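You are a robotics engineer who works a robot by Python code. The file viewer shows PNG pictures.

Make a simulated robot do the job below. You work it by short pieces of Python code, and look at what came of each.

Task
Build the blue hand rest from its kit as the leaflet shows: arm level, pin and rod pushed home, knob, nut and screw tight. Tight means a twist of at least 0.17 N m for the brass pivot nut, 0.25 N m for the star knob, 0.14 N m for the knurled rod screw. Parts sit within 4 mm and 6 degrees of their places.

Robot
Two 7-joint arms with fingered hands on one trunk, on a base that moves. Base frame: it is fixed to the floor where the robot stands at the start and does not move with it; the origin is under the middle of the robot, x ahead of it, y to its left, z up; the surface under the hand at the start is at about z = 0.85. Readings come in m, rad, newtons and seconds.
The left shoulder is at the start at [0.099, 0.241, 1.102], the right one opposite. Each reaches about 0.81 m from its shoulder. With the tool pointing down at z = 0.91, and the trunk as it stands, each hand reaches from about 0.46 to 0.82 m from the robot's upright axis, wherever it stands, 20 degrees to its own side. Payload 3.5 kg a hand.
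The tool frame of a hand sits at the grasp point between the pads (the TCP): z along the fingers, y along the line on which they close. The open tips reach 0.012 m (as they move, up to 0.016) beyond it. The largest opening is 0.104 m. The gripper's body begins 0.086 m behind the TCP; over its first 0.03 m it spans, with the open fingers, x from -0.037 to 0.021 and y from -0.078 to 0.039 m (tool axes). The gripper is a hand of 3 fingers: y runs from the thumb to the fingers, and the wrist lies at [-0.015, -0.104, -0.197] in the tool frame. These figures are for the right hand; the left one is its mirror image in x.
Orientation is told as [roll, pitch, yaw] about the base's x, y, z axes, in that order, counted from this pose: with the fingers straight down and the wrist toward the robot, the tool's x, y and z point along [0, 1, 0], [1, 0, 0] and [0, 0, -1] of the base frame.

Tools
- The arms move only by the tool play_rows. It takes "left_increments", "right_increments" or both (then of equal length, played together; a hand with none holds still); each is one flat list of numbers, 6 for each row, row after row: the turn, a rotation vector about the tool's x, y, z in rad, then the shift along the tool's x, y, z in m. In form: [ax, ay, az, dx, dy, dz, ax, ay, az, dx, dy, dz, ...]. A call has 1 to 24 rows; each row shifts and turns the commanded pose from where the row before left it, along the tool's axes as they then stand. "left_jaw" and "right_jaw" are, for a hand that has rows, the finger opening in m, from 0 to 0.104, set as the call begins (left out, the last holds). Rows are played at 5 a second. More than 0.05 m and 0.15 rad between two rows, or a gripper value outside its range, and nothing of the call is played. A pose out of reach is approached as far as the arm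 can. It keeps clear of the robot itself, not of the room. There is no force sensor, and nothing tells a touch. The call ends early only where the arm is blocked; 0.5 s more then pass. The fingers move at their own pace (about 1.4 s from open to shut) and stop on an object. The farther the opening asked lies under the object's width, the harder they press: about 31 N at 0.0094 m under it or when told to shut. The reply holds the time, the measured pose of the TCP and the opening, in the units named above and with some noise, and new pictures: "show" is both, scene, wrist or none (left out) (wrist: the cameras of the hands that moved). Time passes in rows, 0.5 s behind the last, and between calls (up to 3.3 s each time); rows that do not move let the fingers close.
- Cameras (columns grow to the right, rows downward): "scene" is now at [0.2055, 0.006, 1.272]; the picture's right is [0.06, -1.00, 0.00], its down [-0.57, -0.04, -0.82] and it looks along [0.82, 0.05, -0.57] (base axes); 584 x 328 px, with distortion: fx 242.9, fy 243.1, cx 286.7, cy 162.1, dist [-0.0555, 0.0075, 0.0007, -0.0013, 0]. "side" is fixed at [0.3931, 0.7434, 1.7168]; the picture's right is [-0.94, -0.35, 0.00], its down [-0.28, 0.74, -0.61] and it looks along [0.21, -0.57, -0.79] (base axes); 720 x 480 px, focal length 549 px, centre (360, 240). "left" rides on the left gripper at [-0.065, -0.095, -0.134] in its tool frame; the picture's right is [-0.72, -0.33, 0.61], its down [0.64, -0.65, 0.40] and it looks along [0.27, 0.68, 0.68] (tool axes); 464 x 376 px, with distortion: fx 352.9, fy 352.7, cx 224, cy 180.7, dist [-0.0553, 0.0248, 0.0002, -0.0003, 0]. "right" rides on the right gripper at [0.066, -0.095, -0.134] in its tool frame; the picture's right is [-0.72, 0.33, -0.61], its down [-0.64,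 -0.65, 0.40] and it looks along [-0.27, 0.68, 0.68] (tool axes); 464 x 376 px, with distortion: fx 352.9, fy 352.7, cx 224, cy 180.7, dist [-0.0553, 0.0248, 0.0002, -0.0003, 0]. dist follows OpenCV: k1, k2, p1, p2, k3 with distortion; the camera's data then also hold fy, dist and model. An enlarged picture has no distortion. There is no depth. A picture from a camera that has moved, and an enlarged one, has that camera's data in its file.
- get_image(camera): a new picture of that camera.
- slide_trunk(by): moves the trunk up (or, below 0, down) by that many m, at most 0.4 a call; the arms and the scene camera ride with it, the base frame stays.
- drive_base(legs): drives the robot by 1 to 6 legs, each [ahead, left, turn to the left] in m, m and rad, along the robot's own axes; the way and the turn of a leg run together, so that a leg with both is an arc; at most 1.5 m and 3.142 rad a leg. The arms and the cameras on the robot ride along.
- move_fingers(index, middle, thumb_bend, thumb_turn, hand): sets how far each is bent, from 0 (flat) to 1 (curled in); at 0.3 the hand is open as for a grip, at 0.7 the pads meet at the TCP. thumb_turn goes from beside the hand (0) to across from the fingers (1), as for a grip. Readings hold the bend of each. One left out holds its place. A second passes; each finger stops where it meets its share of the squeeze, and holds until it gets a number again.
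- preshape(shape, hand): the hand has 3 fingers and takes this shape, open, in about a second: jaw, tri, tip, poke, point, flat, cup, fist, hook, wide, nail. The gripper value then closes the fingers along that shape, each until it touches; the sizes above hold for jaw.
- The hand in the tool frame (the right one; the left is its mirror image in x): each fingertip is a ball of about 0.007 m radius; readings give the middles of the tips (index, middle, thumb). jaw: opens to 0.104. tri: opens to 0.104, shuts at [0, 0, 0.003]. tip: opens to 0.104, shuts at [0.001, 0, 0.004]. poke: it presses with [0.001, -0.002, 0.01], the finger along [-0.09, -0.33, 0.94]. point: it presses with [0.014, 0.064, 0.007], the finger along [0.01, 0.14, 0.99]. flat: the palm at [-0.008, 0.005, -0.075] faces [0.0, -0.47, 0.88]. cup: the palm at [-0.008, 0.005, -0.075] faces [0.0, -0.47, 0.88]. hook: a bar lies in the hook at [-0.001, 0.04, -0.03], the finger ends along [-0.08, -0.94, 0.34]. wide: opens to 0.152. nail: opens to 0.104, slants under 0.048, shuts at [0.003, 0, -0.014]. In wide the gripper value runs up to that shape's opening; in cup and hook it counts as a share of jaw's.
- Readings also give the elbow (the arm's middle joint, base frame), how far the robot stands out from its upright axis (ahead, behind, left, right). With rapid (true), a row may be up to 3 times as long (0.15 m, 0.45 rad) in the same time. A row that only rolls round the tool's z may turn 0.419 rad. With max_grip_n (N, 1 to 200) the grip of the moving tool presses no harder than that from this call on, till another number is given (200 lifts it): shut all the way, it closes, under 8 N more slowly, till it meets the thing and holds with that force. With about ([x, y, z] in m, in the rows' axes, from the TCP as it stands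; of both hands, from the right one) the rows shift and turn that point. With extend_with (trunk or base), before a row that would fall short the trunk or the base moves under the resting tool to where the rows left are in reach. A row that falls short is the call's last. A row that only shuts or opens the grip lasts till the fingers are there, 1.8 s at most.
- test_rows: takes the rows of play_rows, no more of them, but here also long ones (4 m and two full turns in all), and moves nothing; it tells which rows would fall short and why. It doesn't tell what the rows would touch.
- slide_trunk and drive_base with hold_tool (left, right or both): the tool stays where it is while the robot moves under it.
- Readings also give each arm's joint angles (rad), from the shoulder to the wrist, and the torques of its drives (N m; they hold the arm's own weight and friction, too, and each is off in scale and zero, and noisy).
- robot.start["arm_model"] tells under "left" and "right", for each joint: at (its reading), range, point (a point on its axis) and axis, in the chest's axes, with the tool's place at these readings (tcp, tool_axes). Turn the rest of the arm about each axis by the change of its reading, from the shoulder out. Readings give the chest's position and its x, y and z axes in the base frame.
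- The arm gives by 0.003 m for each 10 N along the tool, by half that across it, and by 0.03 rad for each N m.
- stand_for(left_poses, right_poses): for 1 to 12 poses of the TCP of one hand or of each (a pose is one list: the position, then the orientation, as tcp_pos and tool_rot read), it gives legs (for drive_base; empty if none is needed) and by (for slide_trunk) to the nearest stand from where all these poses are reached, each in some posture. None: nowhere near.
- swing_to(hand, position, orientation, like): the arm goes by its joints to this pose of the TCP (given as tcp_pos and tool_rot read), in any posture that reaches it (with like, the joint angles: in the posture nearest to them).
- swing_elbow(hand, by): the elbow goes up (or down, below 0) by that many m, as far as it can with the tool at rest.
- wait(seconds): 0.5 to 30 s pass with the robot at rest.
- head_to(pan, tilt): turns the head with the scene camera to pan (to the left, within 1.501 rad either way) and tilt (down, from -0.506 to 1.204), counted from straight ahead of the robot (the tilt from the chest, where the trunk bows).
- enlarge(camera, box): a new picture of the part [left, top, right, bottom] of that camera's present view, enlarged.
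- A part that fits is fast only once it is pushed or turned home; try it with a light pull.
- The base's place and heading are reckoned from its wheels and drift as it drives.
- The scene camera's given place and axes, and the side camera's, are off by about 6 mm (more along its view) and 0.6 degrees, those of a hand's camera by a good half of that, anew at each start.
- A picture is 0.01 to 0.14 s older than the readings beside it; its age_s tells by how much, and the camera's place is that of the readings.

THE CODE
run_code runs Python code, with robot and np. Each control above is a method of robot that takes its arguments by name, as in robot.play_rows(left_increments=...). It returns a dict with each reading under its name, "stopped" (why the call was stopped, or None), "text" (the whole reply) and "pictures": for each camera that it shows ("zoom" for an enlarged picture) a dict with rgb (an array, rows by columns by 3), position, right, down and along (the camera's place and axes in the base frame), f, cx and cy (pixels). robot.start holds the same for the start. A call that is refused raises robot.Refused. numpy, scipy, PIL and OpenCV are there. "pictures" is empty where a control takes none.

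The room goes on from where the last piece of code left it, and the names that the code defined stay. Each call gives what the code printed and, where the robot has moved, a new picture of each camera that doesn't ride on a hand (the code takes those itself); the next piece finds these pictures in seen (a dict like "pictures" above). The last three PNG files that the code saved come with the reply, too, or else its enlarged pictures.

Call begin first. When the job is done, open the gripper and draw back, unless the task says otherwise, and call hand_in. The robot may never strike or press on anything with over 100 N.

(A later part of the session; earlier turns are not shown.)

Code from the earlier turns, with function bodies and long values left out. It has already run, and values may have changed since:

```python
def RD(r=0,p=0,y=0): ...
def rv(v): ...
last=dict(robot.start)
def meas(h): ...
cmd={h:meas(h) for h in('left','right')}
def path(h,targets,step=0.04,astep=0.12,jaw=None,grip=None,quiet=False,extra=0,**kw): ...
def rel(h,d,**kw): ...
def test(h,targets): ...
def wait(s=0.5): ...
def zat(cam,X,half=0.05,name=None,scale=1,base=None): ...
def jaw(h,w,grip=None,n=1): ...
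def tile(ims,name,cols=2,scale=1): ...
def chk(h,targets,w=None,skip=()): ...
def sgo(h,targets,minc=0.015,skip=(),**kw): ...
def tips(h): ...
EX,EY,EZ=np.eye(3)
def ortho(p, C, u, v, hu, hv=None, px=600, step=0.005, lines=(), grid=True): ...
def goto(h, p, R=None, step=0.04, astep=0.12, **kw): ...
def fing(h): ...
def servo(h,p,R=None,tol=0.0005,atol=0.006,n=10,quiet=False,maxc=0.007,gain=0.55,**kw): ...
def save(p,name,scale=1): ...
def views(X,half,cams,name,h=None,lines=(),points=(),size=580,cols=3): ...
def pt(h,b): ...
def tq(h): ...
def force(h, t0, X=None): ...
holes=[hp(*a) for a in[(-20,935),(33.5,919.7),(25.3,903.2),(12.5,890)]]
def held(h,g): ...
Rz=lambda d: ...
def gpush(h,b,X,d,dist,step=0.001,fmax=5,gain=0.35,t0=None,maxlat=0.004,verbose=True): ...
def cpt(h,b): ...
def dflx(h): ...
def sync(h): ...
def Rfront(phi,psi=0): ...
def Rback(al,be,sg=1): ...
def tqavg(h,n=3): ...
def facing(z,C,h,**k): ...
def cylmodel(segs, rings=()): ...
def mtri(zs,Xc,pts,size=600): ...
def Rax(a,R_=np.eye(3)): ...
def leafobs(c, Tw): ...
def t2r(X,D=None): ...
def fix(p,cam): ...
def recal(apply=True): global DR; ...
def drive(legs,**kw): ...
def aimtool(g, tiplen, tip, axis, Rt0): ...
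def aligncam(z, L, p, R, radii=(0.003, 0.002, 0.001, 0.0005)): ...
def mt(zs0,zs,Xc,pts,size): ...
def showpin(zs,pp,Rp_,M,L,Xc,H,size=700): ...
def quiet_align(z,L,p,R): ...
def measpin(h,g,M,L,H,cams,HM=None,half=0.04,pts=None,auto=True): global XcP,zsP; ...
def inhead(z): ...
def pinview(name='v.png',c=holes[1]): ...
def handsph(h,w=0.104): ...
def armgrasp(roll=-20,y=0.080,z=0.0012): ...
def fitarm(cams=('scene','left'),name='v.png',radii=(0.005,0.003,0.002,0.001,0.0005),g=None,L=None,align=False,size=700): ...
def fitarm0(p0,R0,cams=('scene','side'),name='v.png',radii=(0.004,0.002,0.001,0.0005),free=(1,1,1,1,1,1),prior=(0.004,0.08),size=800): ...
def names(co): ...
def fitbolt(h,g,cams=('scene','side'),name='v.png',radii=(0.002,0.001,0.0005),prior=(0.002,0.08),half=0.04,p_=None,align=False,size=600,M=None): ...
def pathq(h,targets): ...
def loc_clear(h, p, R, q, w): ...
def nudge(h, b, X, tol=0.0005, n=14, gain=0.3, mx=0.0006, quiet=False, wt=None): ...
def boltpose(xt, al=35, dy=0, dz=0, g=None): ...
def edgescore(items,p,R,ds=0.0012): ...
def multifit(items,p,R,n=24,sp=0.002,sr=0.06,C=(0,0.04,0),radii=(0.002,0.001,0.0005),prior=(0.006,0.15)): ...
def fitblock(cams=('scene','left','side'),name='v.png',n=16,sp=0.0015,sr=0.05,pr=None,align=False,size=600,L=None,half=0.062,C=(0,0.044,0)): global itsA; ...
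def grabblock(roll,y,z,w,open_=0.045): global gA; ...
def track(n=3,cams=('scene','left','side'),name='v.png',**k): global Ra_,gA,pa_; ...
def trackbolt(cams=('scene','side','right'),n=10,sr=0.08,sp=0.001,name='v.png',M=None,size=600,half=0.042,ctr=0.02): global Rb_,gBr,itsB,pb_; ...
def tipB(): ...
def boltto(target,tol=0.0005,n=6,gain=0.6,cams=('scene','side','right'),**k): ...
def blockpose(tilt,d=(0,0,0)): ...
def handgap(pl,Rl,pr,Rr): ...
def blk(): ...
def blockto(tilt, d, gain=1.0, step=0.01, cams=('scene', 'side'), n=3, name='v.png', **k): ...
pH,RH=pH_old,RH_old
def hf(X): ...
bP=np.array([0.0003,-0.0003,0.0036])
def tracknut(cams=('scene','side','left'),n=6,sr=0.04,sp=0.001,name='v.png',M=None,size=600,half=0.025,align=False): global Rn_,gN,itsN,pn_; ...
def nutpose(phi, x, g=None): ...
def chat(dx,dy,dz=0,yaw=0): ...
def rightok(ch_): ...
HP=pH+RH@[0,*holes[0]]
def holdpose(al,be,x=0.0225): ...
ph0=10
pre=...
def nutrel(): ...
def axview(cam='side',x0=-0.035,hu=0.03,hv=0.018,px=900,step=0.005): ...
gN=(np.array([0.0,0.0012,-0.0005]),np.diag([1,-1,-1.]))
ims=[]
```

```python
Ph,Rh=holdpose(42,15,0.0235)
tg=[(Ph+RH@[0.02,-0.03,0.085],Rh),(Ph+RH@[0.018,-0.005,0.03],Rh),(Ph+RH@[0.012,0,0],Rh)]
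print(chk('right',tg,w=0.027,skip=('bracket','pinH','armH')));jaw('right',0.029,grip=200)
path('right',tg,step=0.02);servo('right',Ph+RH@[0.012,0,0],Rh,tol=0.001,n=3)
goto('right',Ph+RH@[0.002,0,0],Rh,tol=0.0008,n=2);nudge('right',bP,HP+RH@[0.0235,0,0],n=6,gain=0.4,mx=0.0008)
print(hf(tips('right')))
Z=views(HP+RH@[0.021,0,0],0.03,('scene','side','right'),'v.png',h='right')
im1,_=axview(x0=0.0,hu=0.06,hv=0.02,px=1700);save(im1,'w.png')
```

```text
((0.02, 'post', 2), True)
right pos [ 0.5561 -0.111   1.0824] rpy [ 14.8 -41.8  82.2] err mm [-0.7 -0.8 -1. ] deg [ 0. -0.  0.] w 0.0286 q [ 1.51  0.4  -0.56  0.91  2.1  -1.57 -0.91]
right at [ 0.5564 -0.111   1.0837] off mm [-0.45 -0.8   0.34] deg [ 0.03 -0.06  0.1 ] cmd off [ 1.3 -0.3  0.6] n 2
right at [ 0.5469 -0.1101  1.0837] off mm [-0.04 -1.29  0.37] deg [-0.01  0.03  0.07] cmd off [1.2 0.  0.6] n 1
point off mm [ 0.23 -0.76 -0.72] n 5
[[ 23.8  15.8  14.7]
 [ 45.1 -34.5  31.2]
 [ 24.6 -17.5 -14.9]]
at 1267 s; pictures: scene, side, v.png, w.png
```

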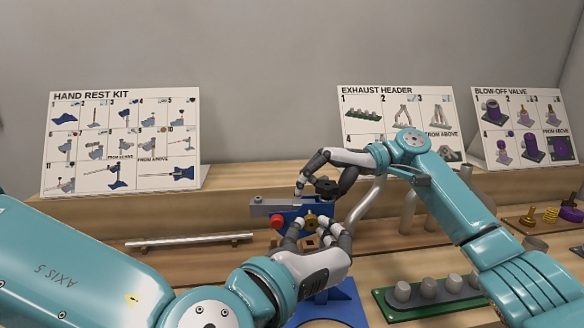

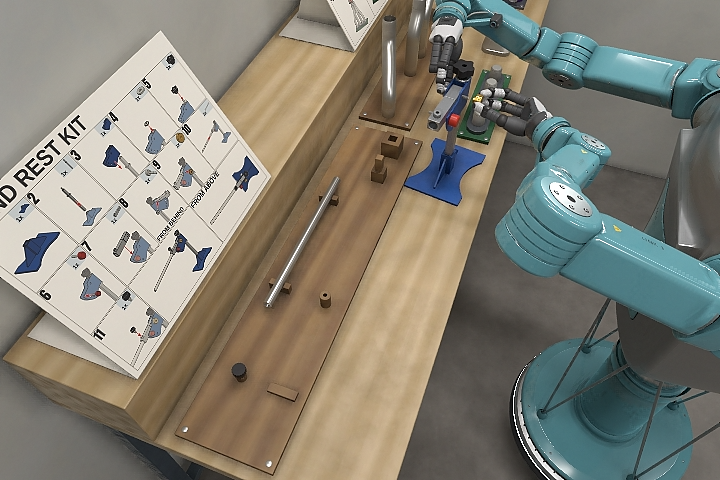

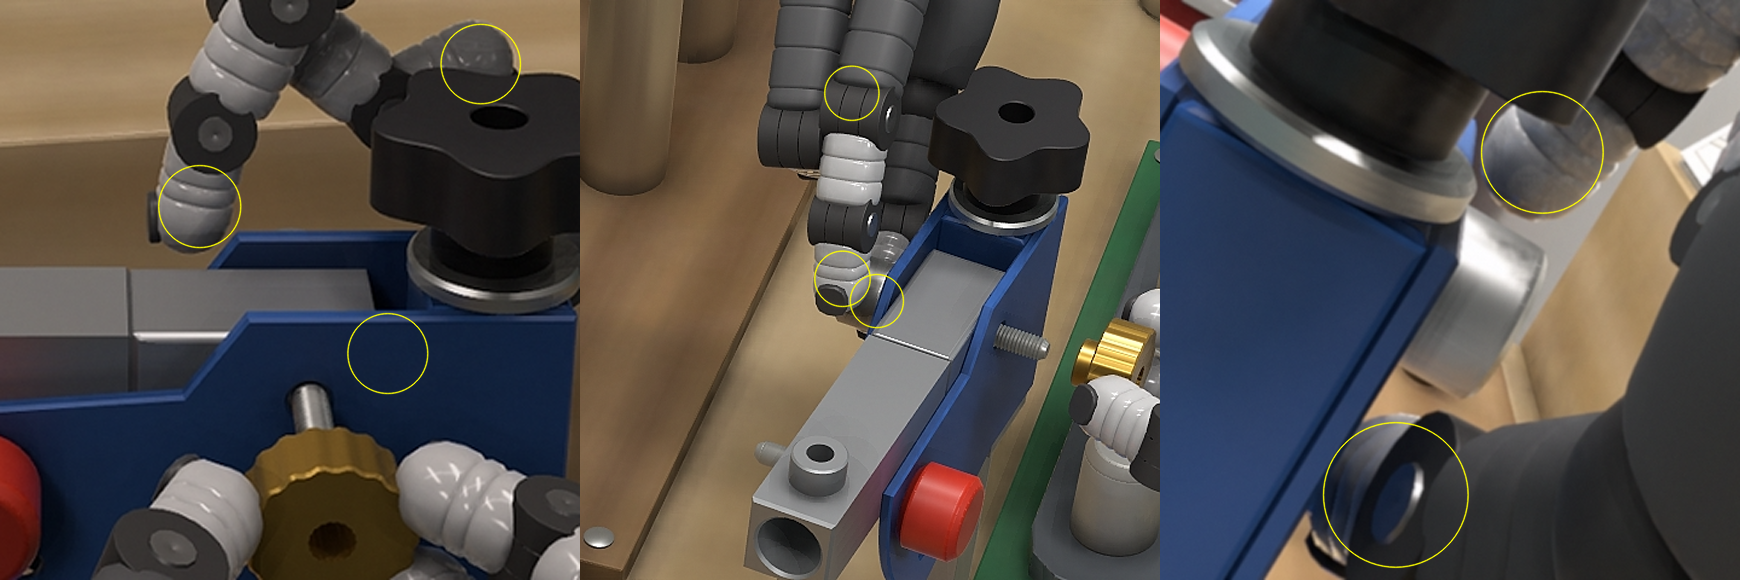

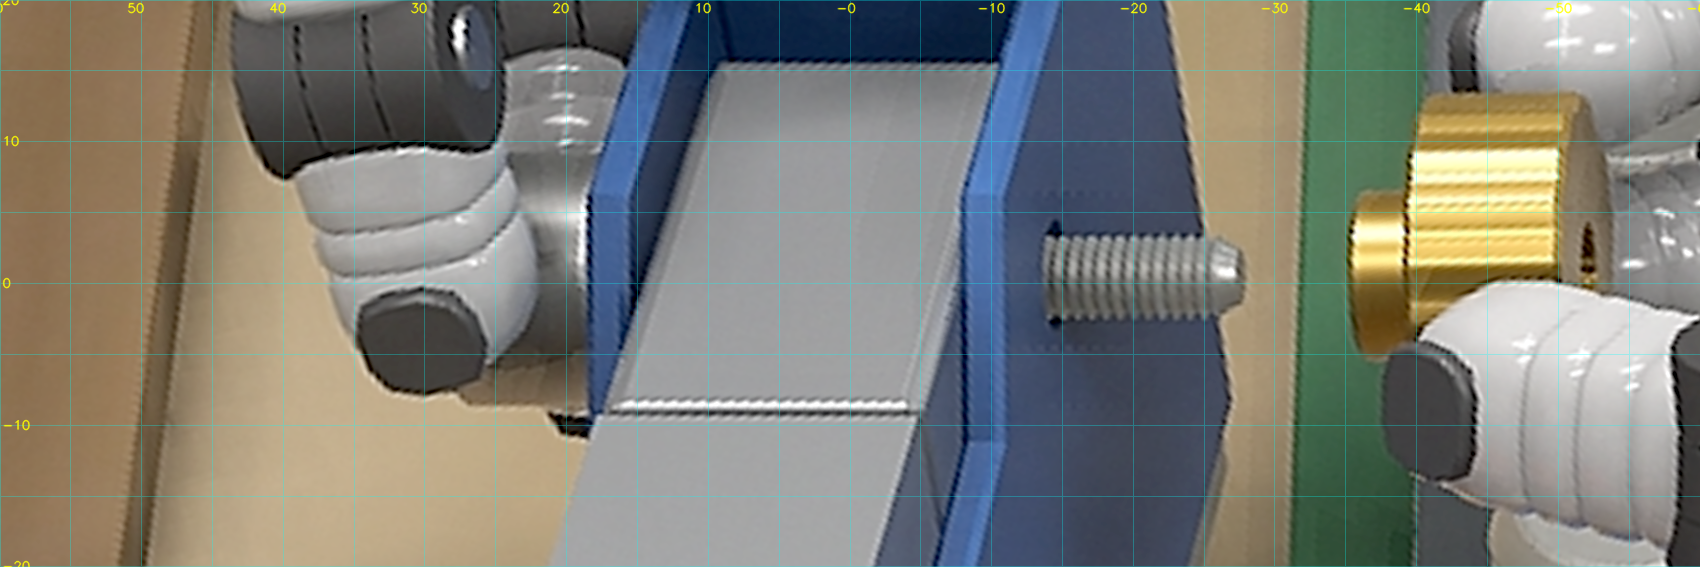

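```python
rel('right',RH@[-0.0006,0.0005,0],quiet=True)
jaw('right',0.0135,grip=200);fing('right');print(hf(tips('right')))
rel('right',RH@[-0.001,0,0],quiet=True,extra=1);print(hf(tips('right')))
t0R=tqavg('right')
rel('left',RH@[0.005,-0.0008,-0.0003],step=0.0025,quiet=True,extra=2);wait(0.5)
def ax2(name='v.png',**k):
    tile([axview(**k)[0],axview('scene',**k)[0]],name,2)
ax2(x0=-0.03)
print(hf(held('left',gN)[0]))
```

```text
right w 0.0157 tips [  0.8  12.7   2.   -9.1  -2.2 -52.7   0.2 -13.9   2.3] bend [0.66, 0.97, 0.64, 1.0]
[[ 22.6   9.8   8.5]
 [ 46.4 -34.9  35.9]
 [ 23.1  -9.7  -9.6]]
[[ 22.8   9.7   8.7]
 [ 48.3 -38.7  40.5]
 [ 23.3  -9.8  -9.4]]
[-49.2  -0.9   0.5]
at 1274 s; pictures: scene, side, v.png
```

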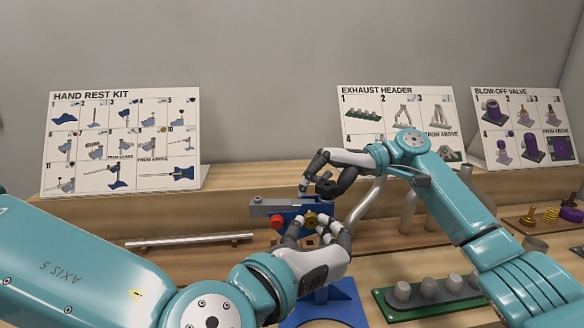

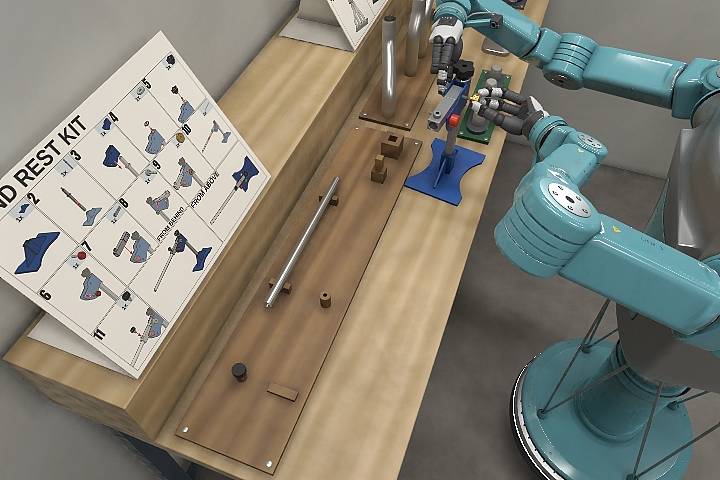

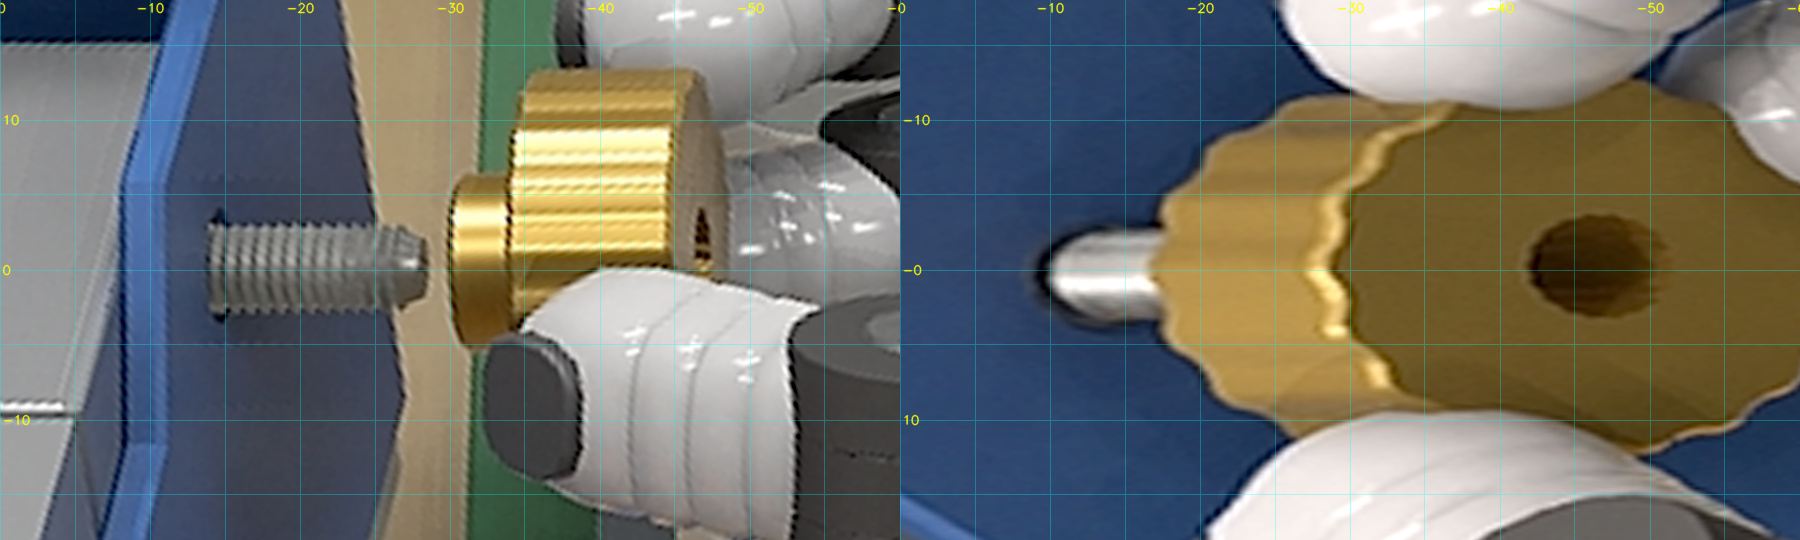

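```python
bN=gN[0].copy()
rel('left',RH@[0.0005,0.0005,0],quiet=True,extra=1)
XN=pt('left',bN);print(hf(XN));t0L=tqavg('left')
gpush('left',bN,XN,RH[:,0],0.007,step=0.001,fmax=4,t0=t0L,gain=0.25)
fing('left');print(force('right',t0R).round(1),hf(tips('right')))
ax2(x0=-0.03)
```

```text
[-49.1  -0.4  -0. ]
1.0 rel [-0.1  0.1  0.1] lag [-1.  -0.8 -2.4] F [ 0.5 -0.4  0.2]
2.0 rel [ 2.6 -0.4  0.9] lag [ 0.7 -1.1 -1.5] F [-0.4  0.1  0.2]
3.0 rel [ 2.8 -0.4  1.1] lag [-0.1 -1.  -1.1] F [-0.8 -0.1  0.2]
4.0 rel [ 6.4 -1.8  0.7] lag [ 2.5 -2.3 -1.3] F [ 0.1 -0.2  0.2]
5.0 rel [ 5.7 -1.   0. ] lag [ 0.8 -1.5 -1.8] F [ 0.2 -0.4  0.1]
6.0 rel [ 6.4 -0.6 -0.4] lag [ 0.5 -1.1 -2.2] F [ 0.3 -0.4  0.2]
7.0 rel [ 7.7 -0.8  0.7] lag [ 0.8 -1.  -1.2] F [-0.6  0.2  0.4]
left w 0.0168 tips [ -9.3  15.2   3.9   9.1  15.7   4.    0.2 -17.5   2. ] bend [0.63, 0.63, 0.63, 1.0]
[-0.3 -0.   0.3] [[ 23.2  11.1   7.2]
 [ 46.4 -39.4  40.2]
 [ 24.  -10.   -9.7]]
at 1281 s; pictures: scene, side, v.png
```

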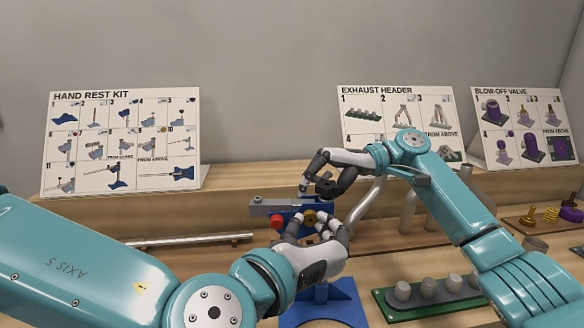

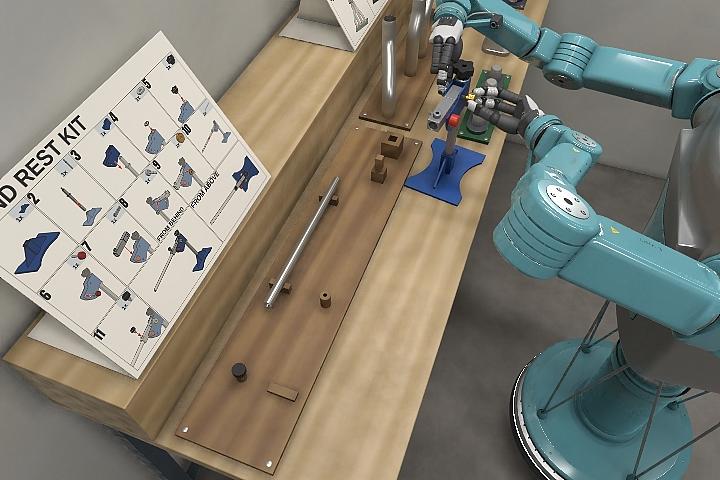

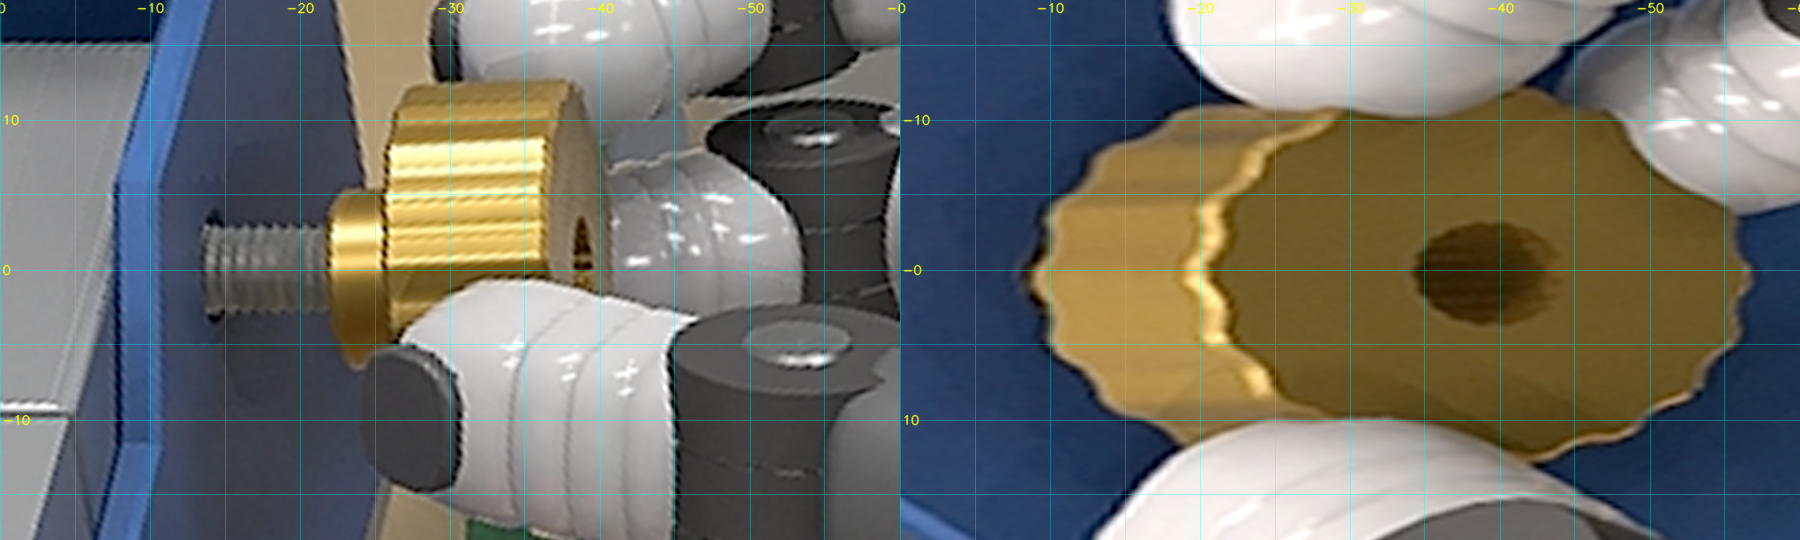

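```python
gpush('left',bN,XN,RH[:,0],0.006,step=0.00075,fmax=2.5,t0=t0L,gain=0.2)
fing('left');print(force('right',t0R).round(1),hf(tips('right')))
ax2(x0=-0.025)
```

```text
0.8 rel [ 8.4 -2.   1.4] lag [ 0.8 -2.1 -0.4] F [-0.1 -0.3  0.6]
1.5 rel [ 8.4 -1.9  1.2] lag [ 0.  -2.  -0.3] F [ 0.2 -0.5  0.2]
2.3 rel [ 9.5 -1.1 -0.2] lag [ 0.3 -1.3 -1.5] F [ 0.3 -0.4  0.1]
3.0 rel [ 9.6 -0.7  1. ] lag [-0.3 -0.7 -0.3] F [-1.   0.4  0.5]
3.8 rel [ 9.6 -1.2  0.5] lag [-1.  -1.  -0.6] F [ 0.1 -0.2  1. ]
4.5 rel [11.6 -2.6  0.6] lag [ 0.2 -2.3 -0.4] F [ 0.5 -0.5  1.1]
5.2 rel [13.4 -1.8  0.4] lag [ 1.3 -1.6 -0.5] F [ 0.3 -0.   1.1]
6.0 rel [13.8 -1.9 -0.1] lag [ 0.9 -1.5 -0.9] F [ 1.5 -1.9  1.3]
left w 0.0178 tips [ -8.   15.9   3.6   8.5  15.6   3.7  -0.5 -16.9   3. ] bend [0.63, 0.64, 0.63, 1.0]
[0.5 0.  0.8] [[ 22.9  12.5   8.4]
 [ 47.4 -38.4  40.4]
 [ 23.2 -10.1 -10. ]]
at 1286 s; pictures: scene, side, v.png
```

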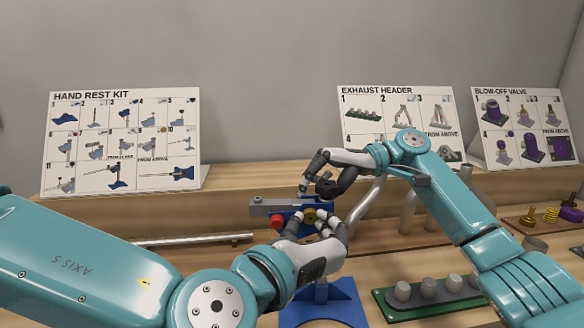

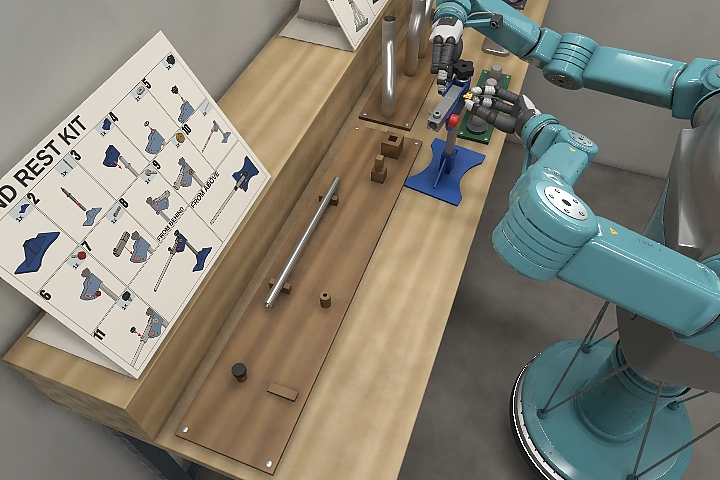

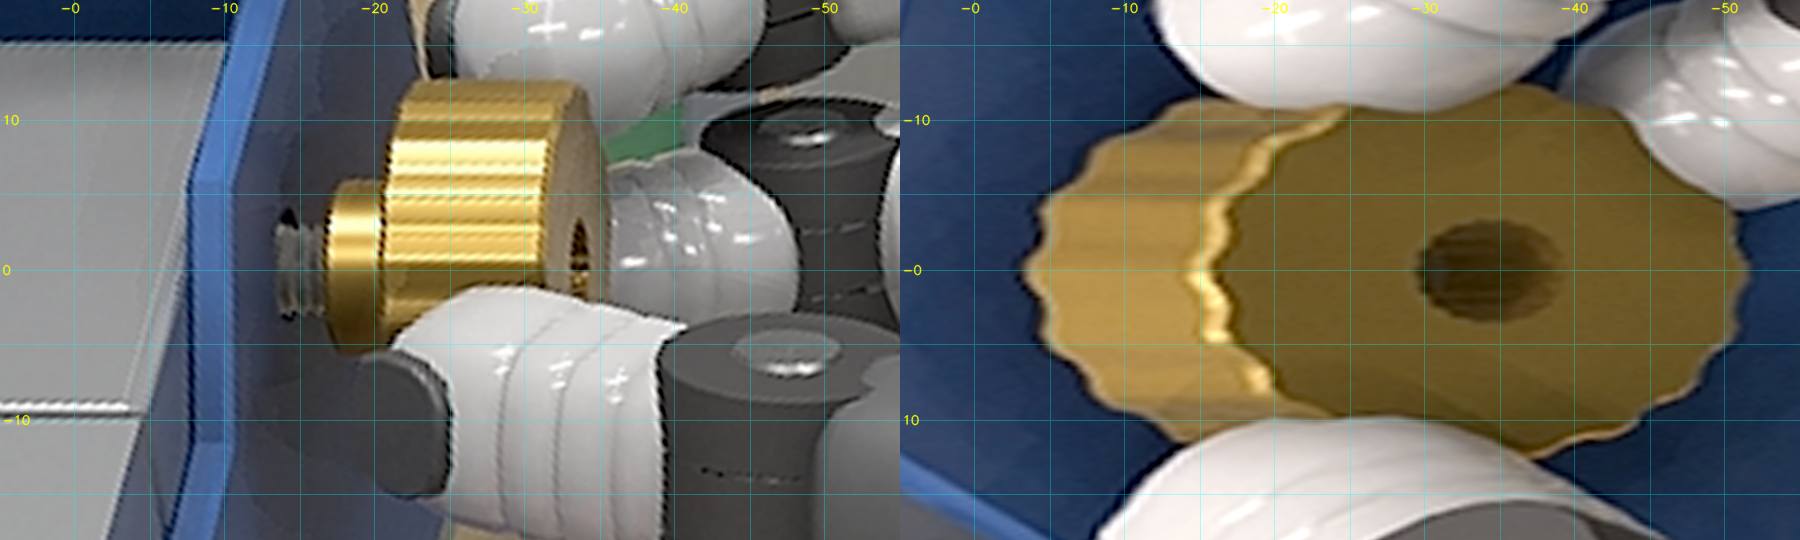

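```python
ims=[]
for k_ in range(2):
    gpush('left',bN,XN+RH@[0,0.0004,-0.0003],RH[:,0],0.0012,step=0.0006,fmax=4,t0=t0L,gain=0.1);wait(0.5)
    print(force('right',t0R).round(1),hf(tips('right')).ravel())
    ims.append(axview(x0=-0.005,hu=0.04,hv=0.012,px=1600)[0])
tile(ims,'v.png',1);fing('left')
```

```text
0.6 rel [13.2 -1.7  0.5] lag [-0.2 -0.9 -0.6] F [-1.7  0.3  1.4]
1.2 rel [13.5 -1.8  0.1] lag [-0.5 -0.9 -1. ] F [-2.3  0.4  2.4]
[1.4 0.1 1. ] [ 22.8  12.7   8.4  47.2 -37.3  40.   23.2  -9.9 -10. ]
0.6 rel [13.6 -1.2  0.2] lag [-0.9 -0.2 -0.9] F [-1.3 -1.7  1.7]
1.2 rel [14.  -3.2  1.1] lag [-1.1 -2.   0. ] F [-2.3 -0.6  1.4]
[ 1.6 -0.3  0.5] [ 22.2  12.5   8.4  46.6 -37.2  38.   23.2  -9.9 -10.1]
left w 0.0186 tips [ -8.8  16.5   4.9   9.   16.3   3.9  -0.5 -16.9   3. ] bend [0.63, 0.64, 0.63, 1.0]
at 1290 s; pictures: scene, side, v.png
```

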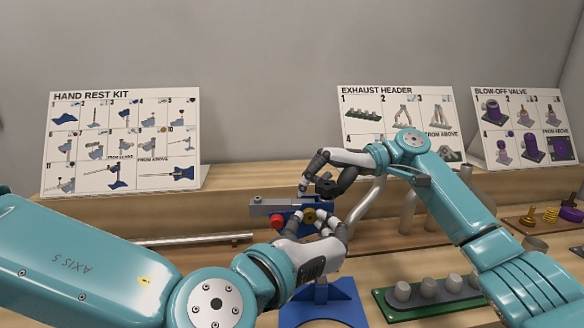

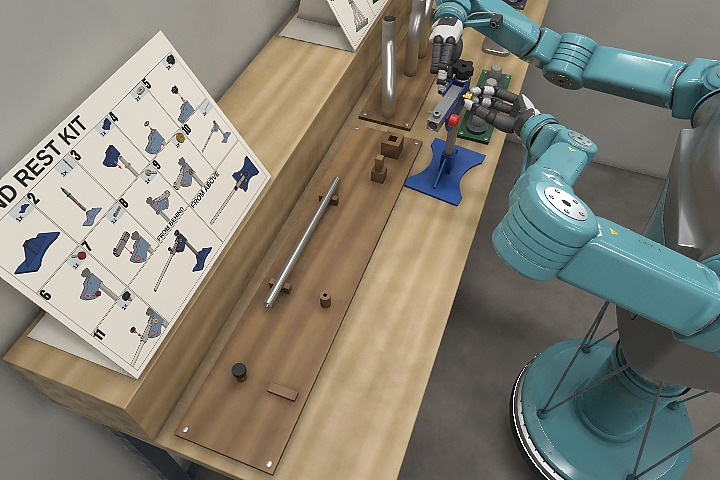

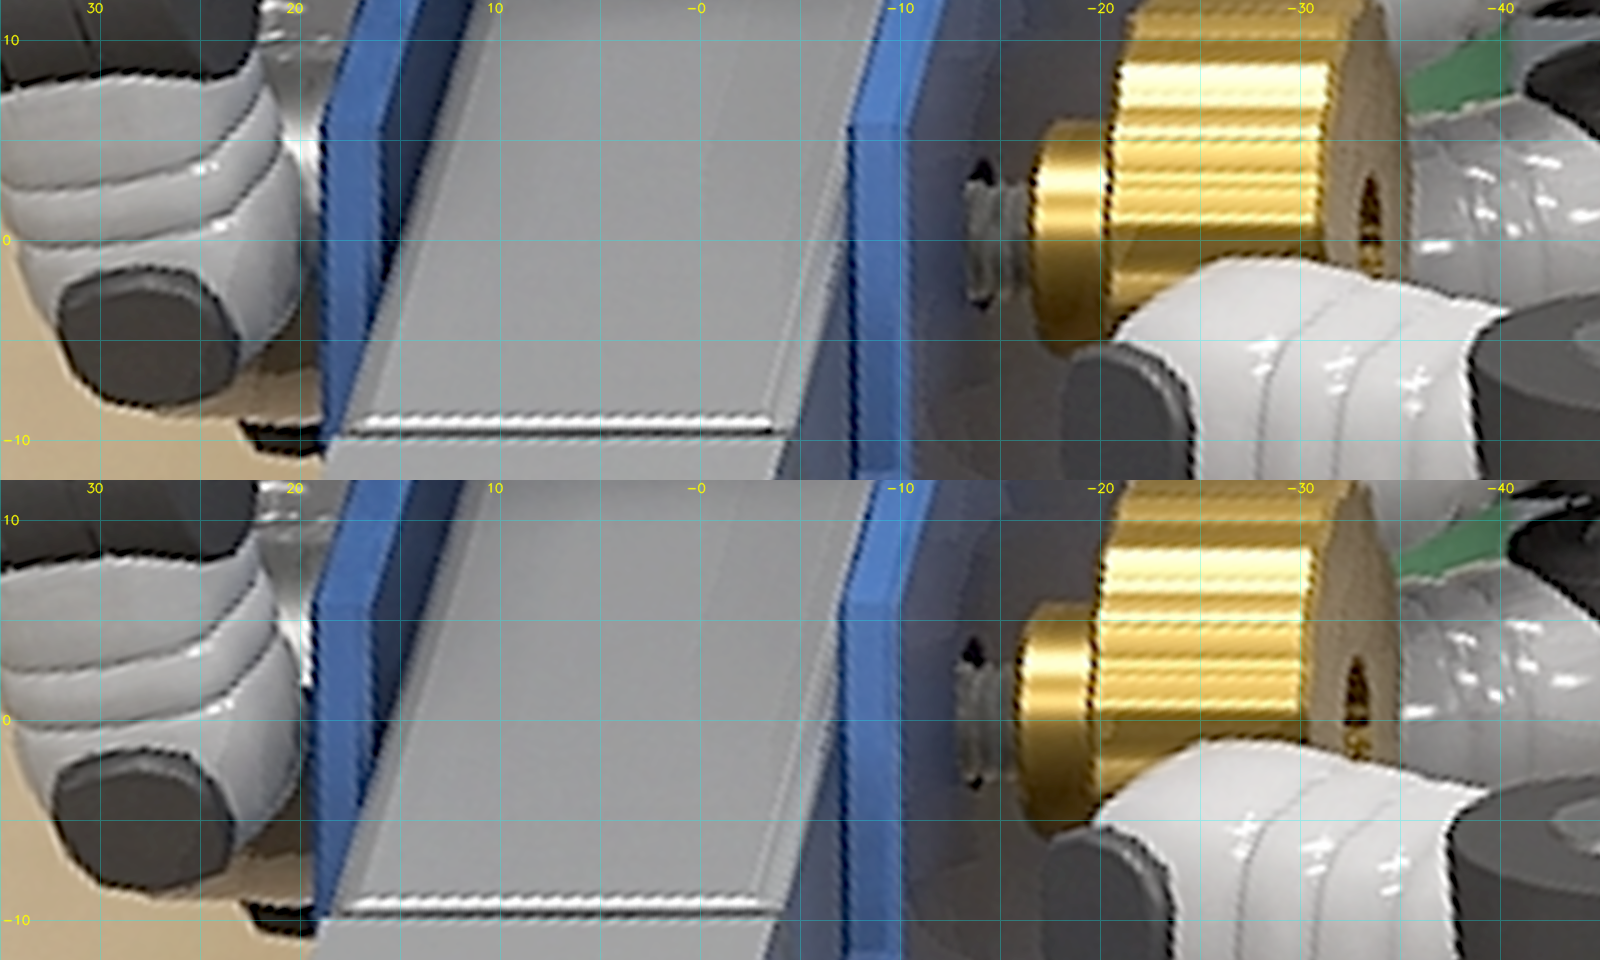

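```python
def phiL(): 
    y=RH.T@meas('left')[1][:,1];a=np.degrees(np.arctan2(-y[1],y[2]));return a if a>-90 else a+360
NLOG=[]
def nturn(X,to,adv_per_deg=0.001/360,step=15,gain=0.3,stop=None,tag=''):
    b=bN;ax=RH[:,0];s='';f0=dflx('left');n=max(1,int(round(abs(to-phiL())/step)));deg=(to-phiL())/n
    for k in range(n):
        e=X-pt('left',b);e-=ax*(e@ax);c=np.clip(gain*e,-0.001,0.001)
        p,R=cmd['left'];Xc=cpt('left',b);m=max(1,int(np.ceil(abs(deg)/7.6)))
        tg=[(Xc+rv(ax*np.radians(deg)*j/m)@(p-Xc)+(ax*adv_per_deg*deg+c)*j/m,rv(ax*np.radians(deg)*j/m)@R) for j in range(1,m+1)]
        r=path('left',tg,astep=0.149,quiet=True);d=dflx('left')-f0;tw=(d[0]+d[1])/2-d[2]
        NLOG.append(dict(tag=tag,phi=phiL(),tl=tq('left'),tr=tq('right'),ql=np.array(last['left_joint angles']),tw=tw,fl=np.array(last['left_fingertips']),fr=np.array(last['right_fingertips'])))
        s+='[%.0f t7 %.2f f%.1f r7 %.2f e%s] '%(phiL(),tq('left')[6],tw,tq('right')[6],((pt('left',b)-X)@RH*1000).round(0))
        if r.get('stopped') or (stop and stop(NLOG[-1])): print(s);print('stop');return True
    print(s);return False
XN=HP+RH@[-0.0355,-0.0015,0.0003]
nturn(XN,175,tag='a0');wait(0.5);print(last['left_elbow'])
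tile([axview(x0=-0.005,hu=0.04,hv=0.016,px=1600)[0]],'v.png',1);fing('left');fing('right')
```

```text
[115 t7 -0.03 f0.9 r7 0.20 e[ 1.  0. -0.]] [130 t7 -0.11 f-0.8 r7 0.22 e[ 2.  0. -0.]] [145 t7 -0.11 f0.6 r7 0.18 e[ 2. -0. -0.]] [160 t7 -0.08 f0.6 r7 0.21 e[ 2.  1. -1.]] [175 t7 -0.11 f-0.8 r7 0.17 e[ 2.  1. -1.]] 
[0.279, 0.1785, 1.294]
left w 0.0184 tips [ -8.8  16.    4.9   8.5  15.9   4.4   0.1 -18.    2.9] bend [0.63, 0.63, 0.62, 1.0]
right w 0.0143 tips [  0.1  12.9   4.8  -8.   -2.4 -56.5   0.  -16.4   3. ] bend [0.65, 1.0, 0.64, 1.0]
at 1296 s; pictures: scene, side, v.png
```

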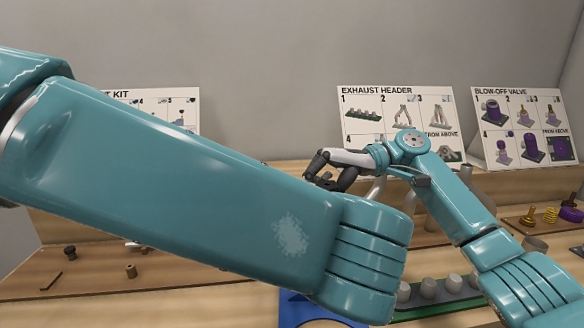

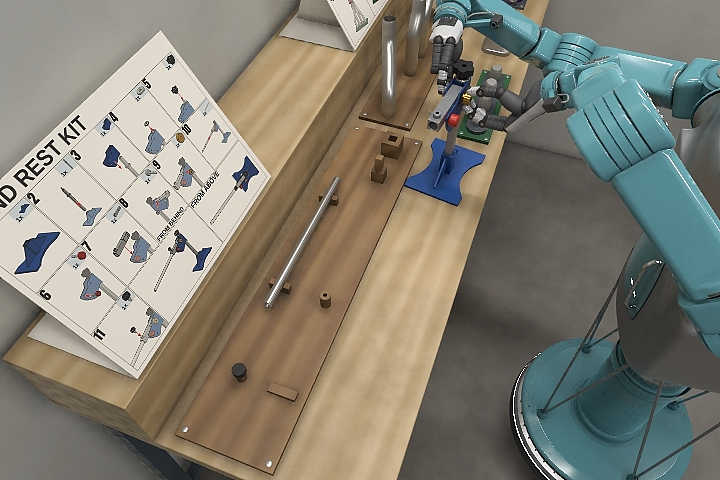

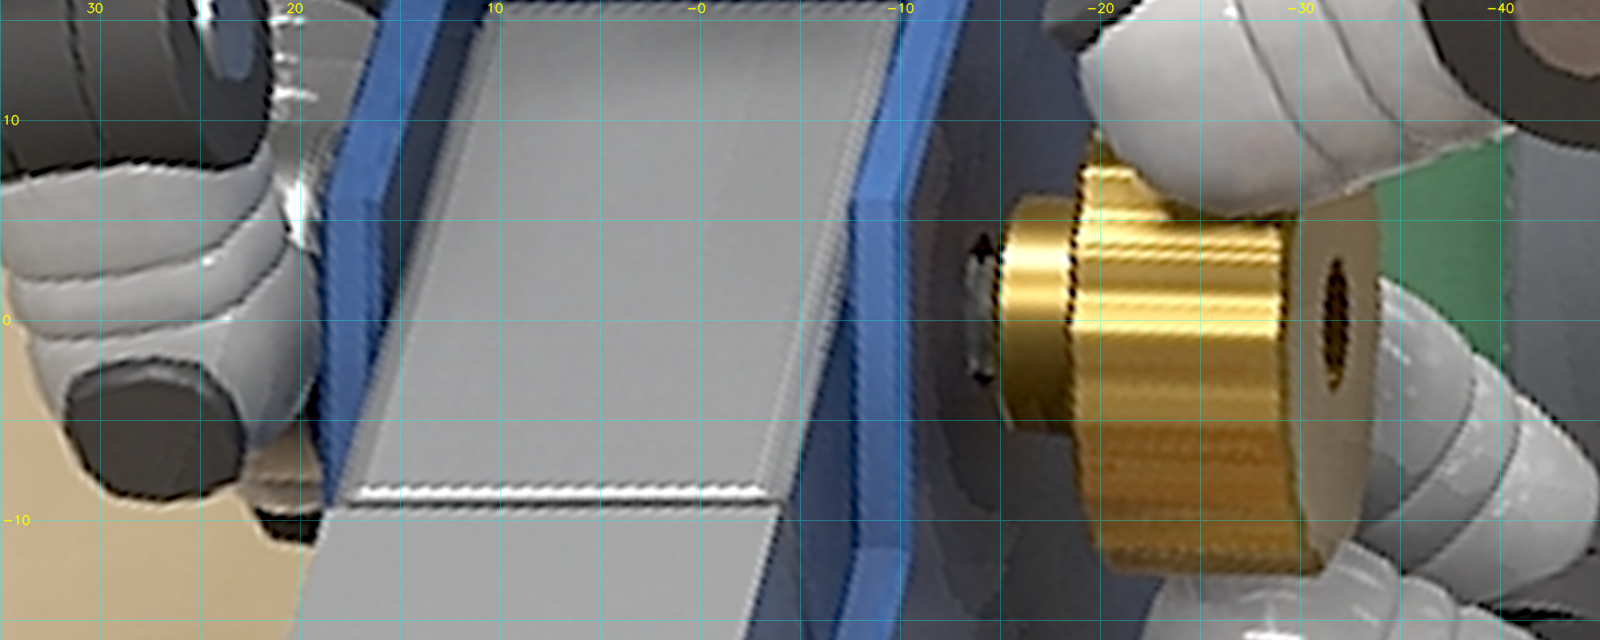

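```python
def nback(to,xnut,tag='back',w=0.034):
    jaw('left',w,grip=200);sync('left')
    X=HP+RH@[xnut-0.002,-0.0015,0.0003];ph=phiL()
    tg=[]
    for a_ in np.linspace(ph,to,int(abs(ph-to)/8)+1):
        Rt=RH@Rfront(a_);tg.append((X-Rt@bN,Rt))
    if not test('left',[tg[0],tg[len(tg)//2],tg[-1]]).startswith('every'): print('NOT REACHED');return False
    for i in range(0,len(tg),7):
        path('left',tg[i:i+7],astep=0.149,quiet=True)
        e=X-pt('left',bN);cmd['left']=(cmd['left'][0]-0.6*e,cmd['left'][1])   # take up the drift
    X=HP+RH@[xnut,-0.0015,0.0003]
    servo('left',X-Rt@bN,Rt,tol=0.0012,n=3,quiet=True);nudge('left',bN,X,tol=0.0008,n=4,gain=0.4,mx=0.0008)
    print('phi',phiL(),last['left_elbow'],hf(tips('left')).ravel());return True
print(chk('left',[nutpose(a_,-0.036) for a_ in(140,100,60,20,-25)],w=0.034,skip=('bracket','pinH','armH','post','other')))
nback(-20,-0.0345)
Z=views(HP+RH@[-0.025,0,0],0.035,('scene','side','left'),'v.png',h='left')
```

```text
((0.064, 'table', 21), True)
point off mm [-0.64  0.28  0.29] n 1
phi -19.713984965998154 [0.2875, 0.1793, 0.9172] [-31.4  -1.1  24.6 -30.3  14.6  19.3 -31.3 -10.1 -23.8]
at 1307 s; pictures: scene, side, v.png
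```

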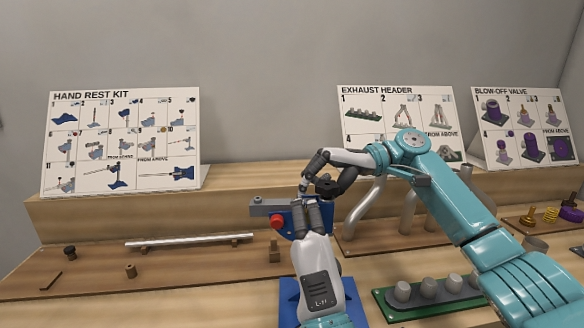

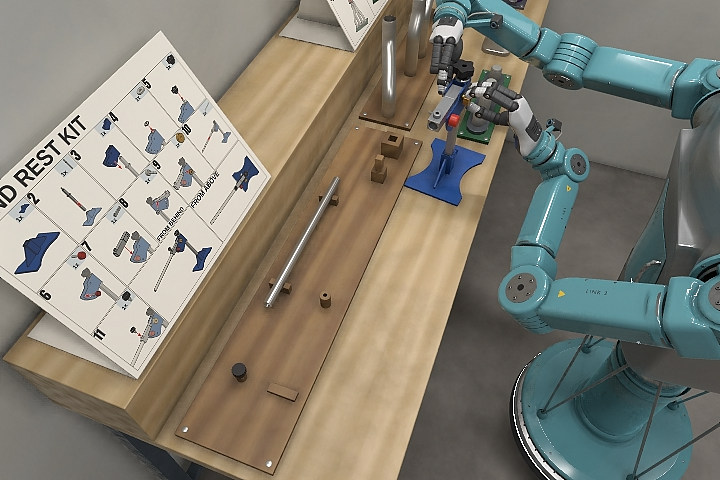

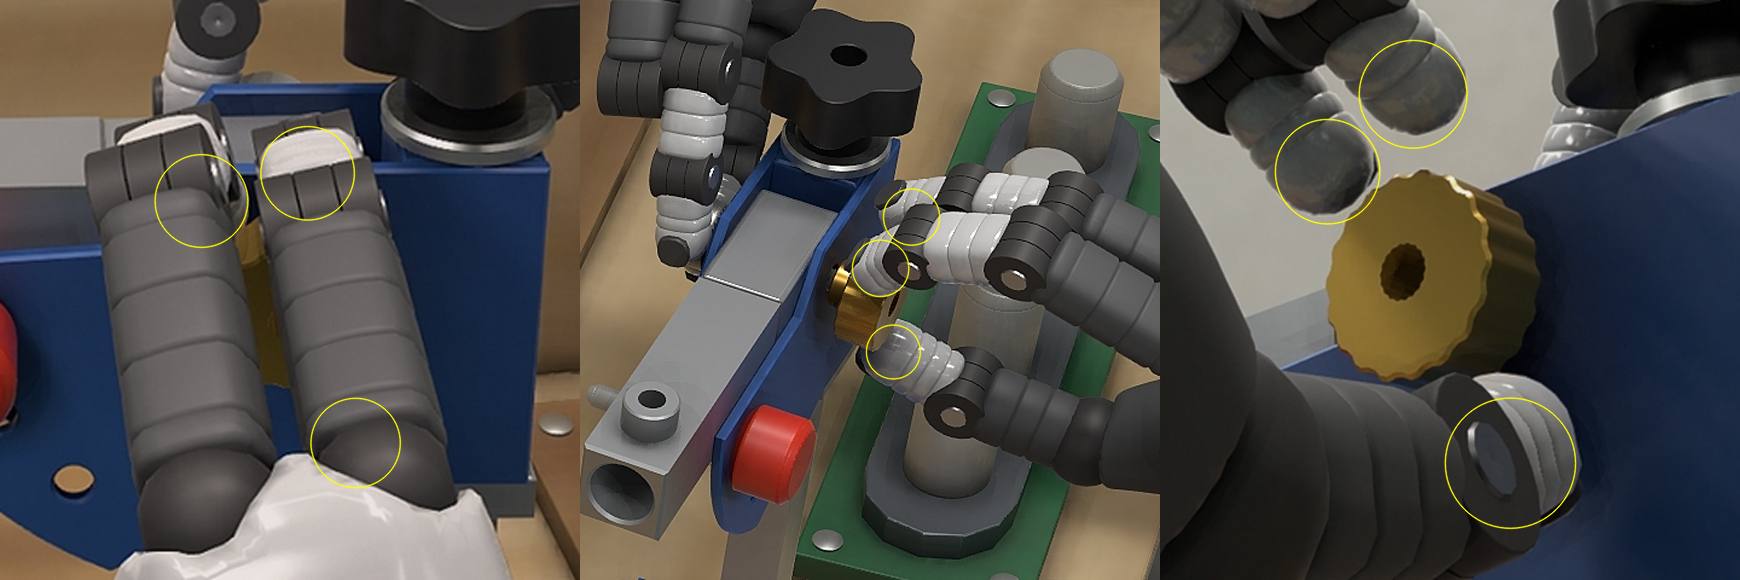

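```python
XN=HP+RH@[-0.032,-0.0015,0.0003]
nudge('left',bN,XN,tol=0.0007,n=5,gain=0.5,mx=0.0015)
jaw('left',0.0155,grip=200);fing('left');print(hf(tips('left')).ravel(),tq('left').round(2),tq('right').round(2))
im1=axview(x0=-0.005,hu=0.04,hv=0.016,px=1400)[0]
nturn(XN,170,tag='a1',stop=lambda L:abs(L['tw'])>4.5);wait(0.5)
tile([im1,axview(x0=-0.005,hu=0.04,hv=0.016,px=1400)[0]],'v.png',1);fing('left');fing('right')
```

```text
point off mm [ 0.99  0.82 -0.12] n 4
left w 0.0209 tips [ -7.9  13.8   3.5   7.4  17.2   3.   -1.4 -17.2   1.9] bend [0.65, 0.63, 0.62, 1.0]
[-26.7  -3.9  14.6 -27.2  11.7  12.6 -28.3  -8.2 -16.8] [11.37 -5.51  3.76  3.28 -0.79  0.14 -0.04] [16.62  1.66  3.79  4.02  0.9   0.63  0.12]
[-5 t7 -0.02 f0.3 r7 0.15 e[ 0. -1. -0.]] [10 t7 0.06 f-1.2 r7 0.15 e[-0. -0.  0.]] [24 t7 -0.07 f-0.4 r7 0.17 e[-1. -0. -0.]] [38 t7 -0.10 f-0.4 r7 0.17 e[ 1. -0. -0.]] [53 t7 -0.23 f0.6 r7 0.17 e[ 1.  0. -0.]] [68 t7 -0.19 f0.1 r7 0.17 e[ 0. -0. -1.]] [82 t7 -0.08 f-1.8 r7 0.15 e[-0. -0.  1.]] [97 t7 -0.16 f-1.7 r7 0.17 e[0. 1. 1.]] [111 t7 -0.12 f-1.4 r7 0.13 e[0. 1. 1.]] [126 t7 -0.21 f-1.3 r7 0.16 e[2. 0. 2.]] [141 t7 -0.07 f-1.8 r7 0.16 e[ 1.  0. -0.]] [155 t7 -0.14 f-0.6 r7 0.14 e[ 1. -1. -1.]] [170 t7 -0.15 f-0.6 r7 0.14 e[ 0. -0. -0.]] 
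left w 0.0176 tips [ -8.9  15.6   4.2   8.7  14.7   4.1  -0.8 -16.2   3.3] bend [0.63, 0.64, 0.63, 1.0]
right w 0.0109 tips [  0.3  14.1   4.3  -8.1  -3.  -47.3   0.5 -16.3   4.2] bend [0.63, 0.94, 0.66, 1.0]
at 1327 s; pictures: scene, side, v.png
```

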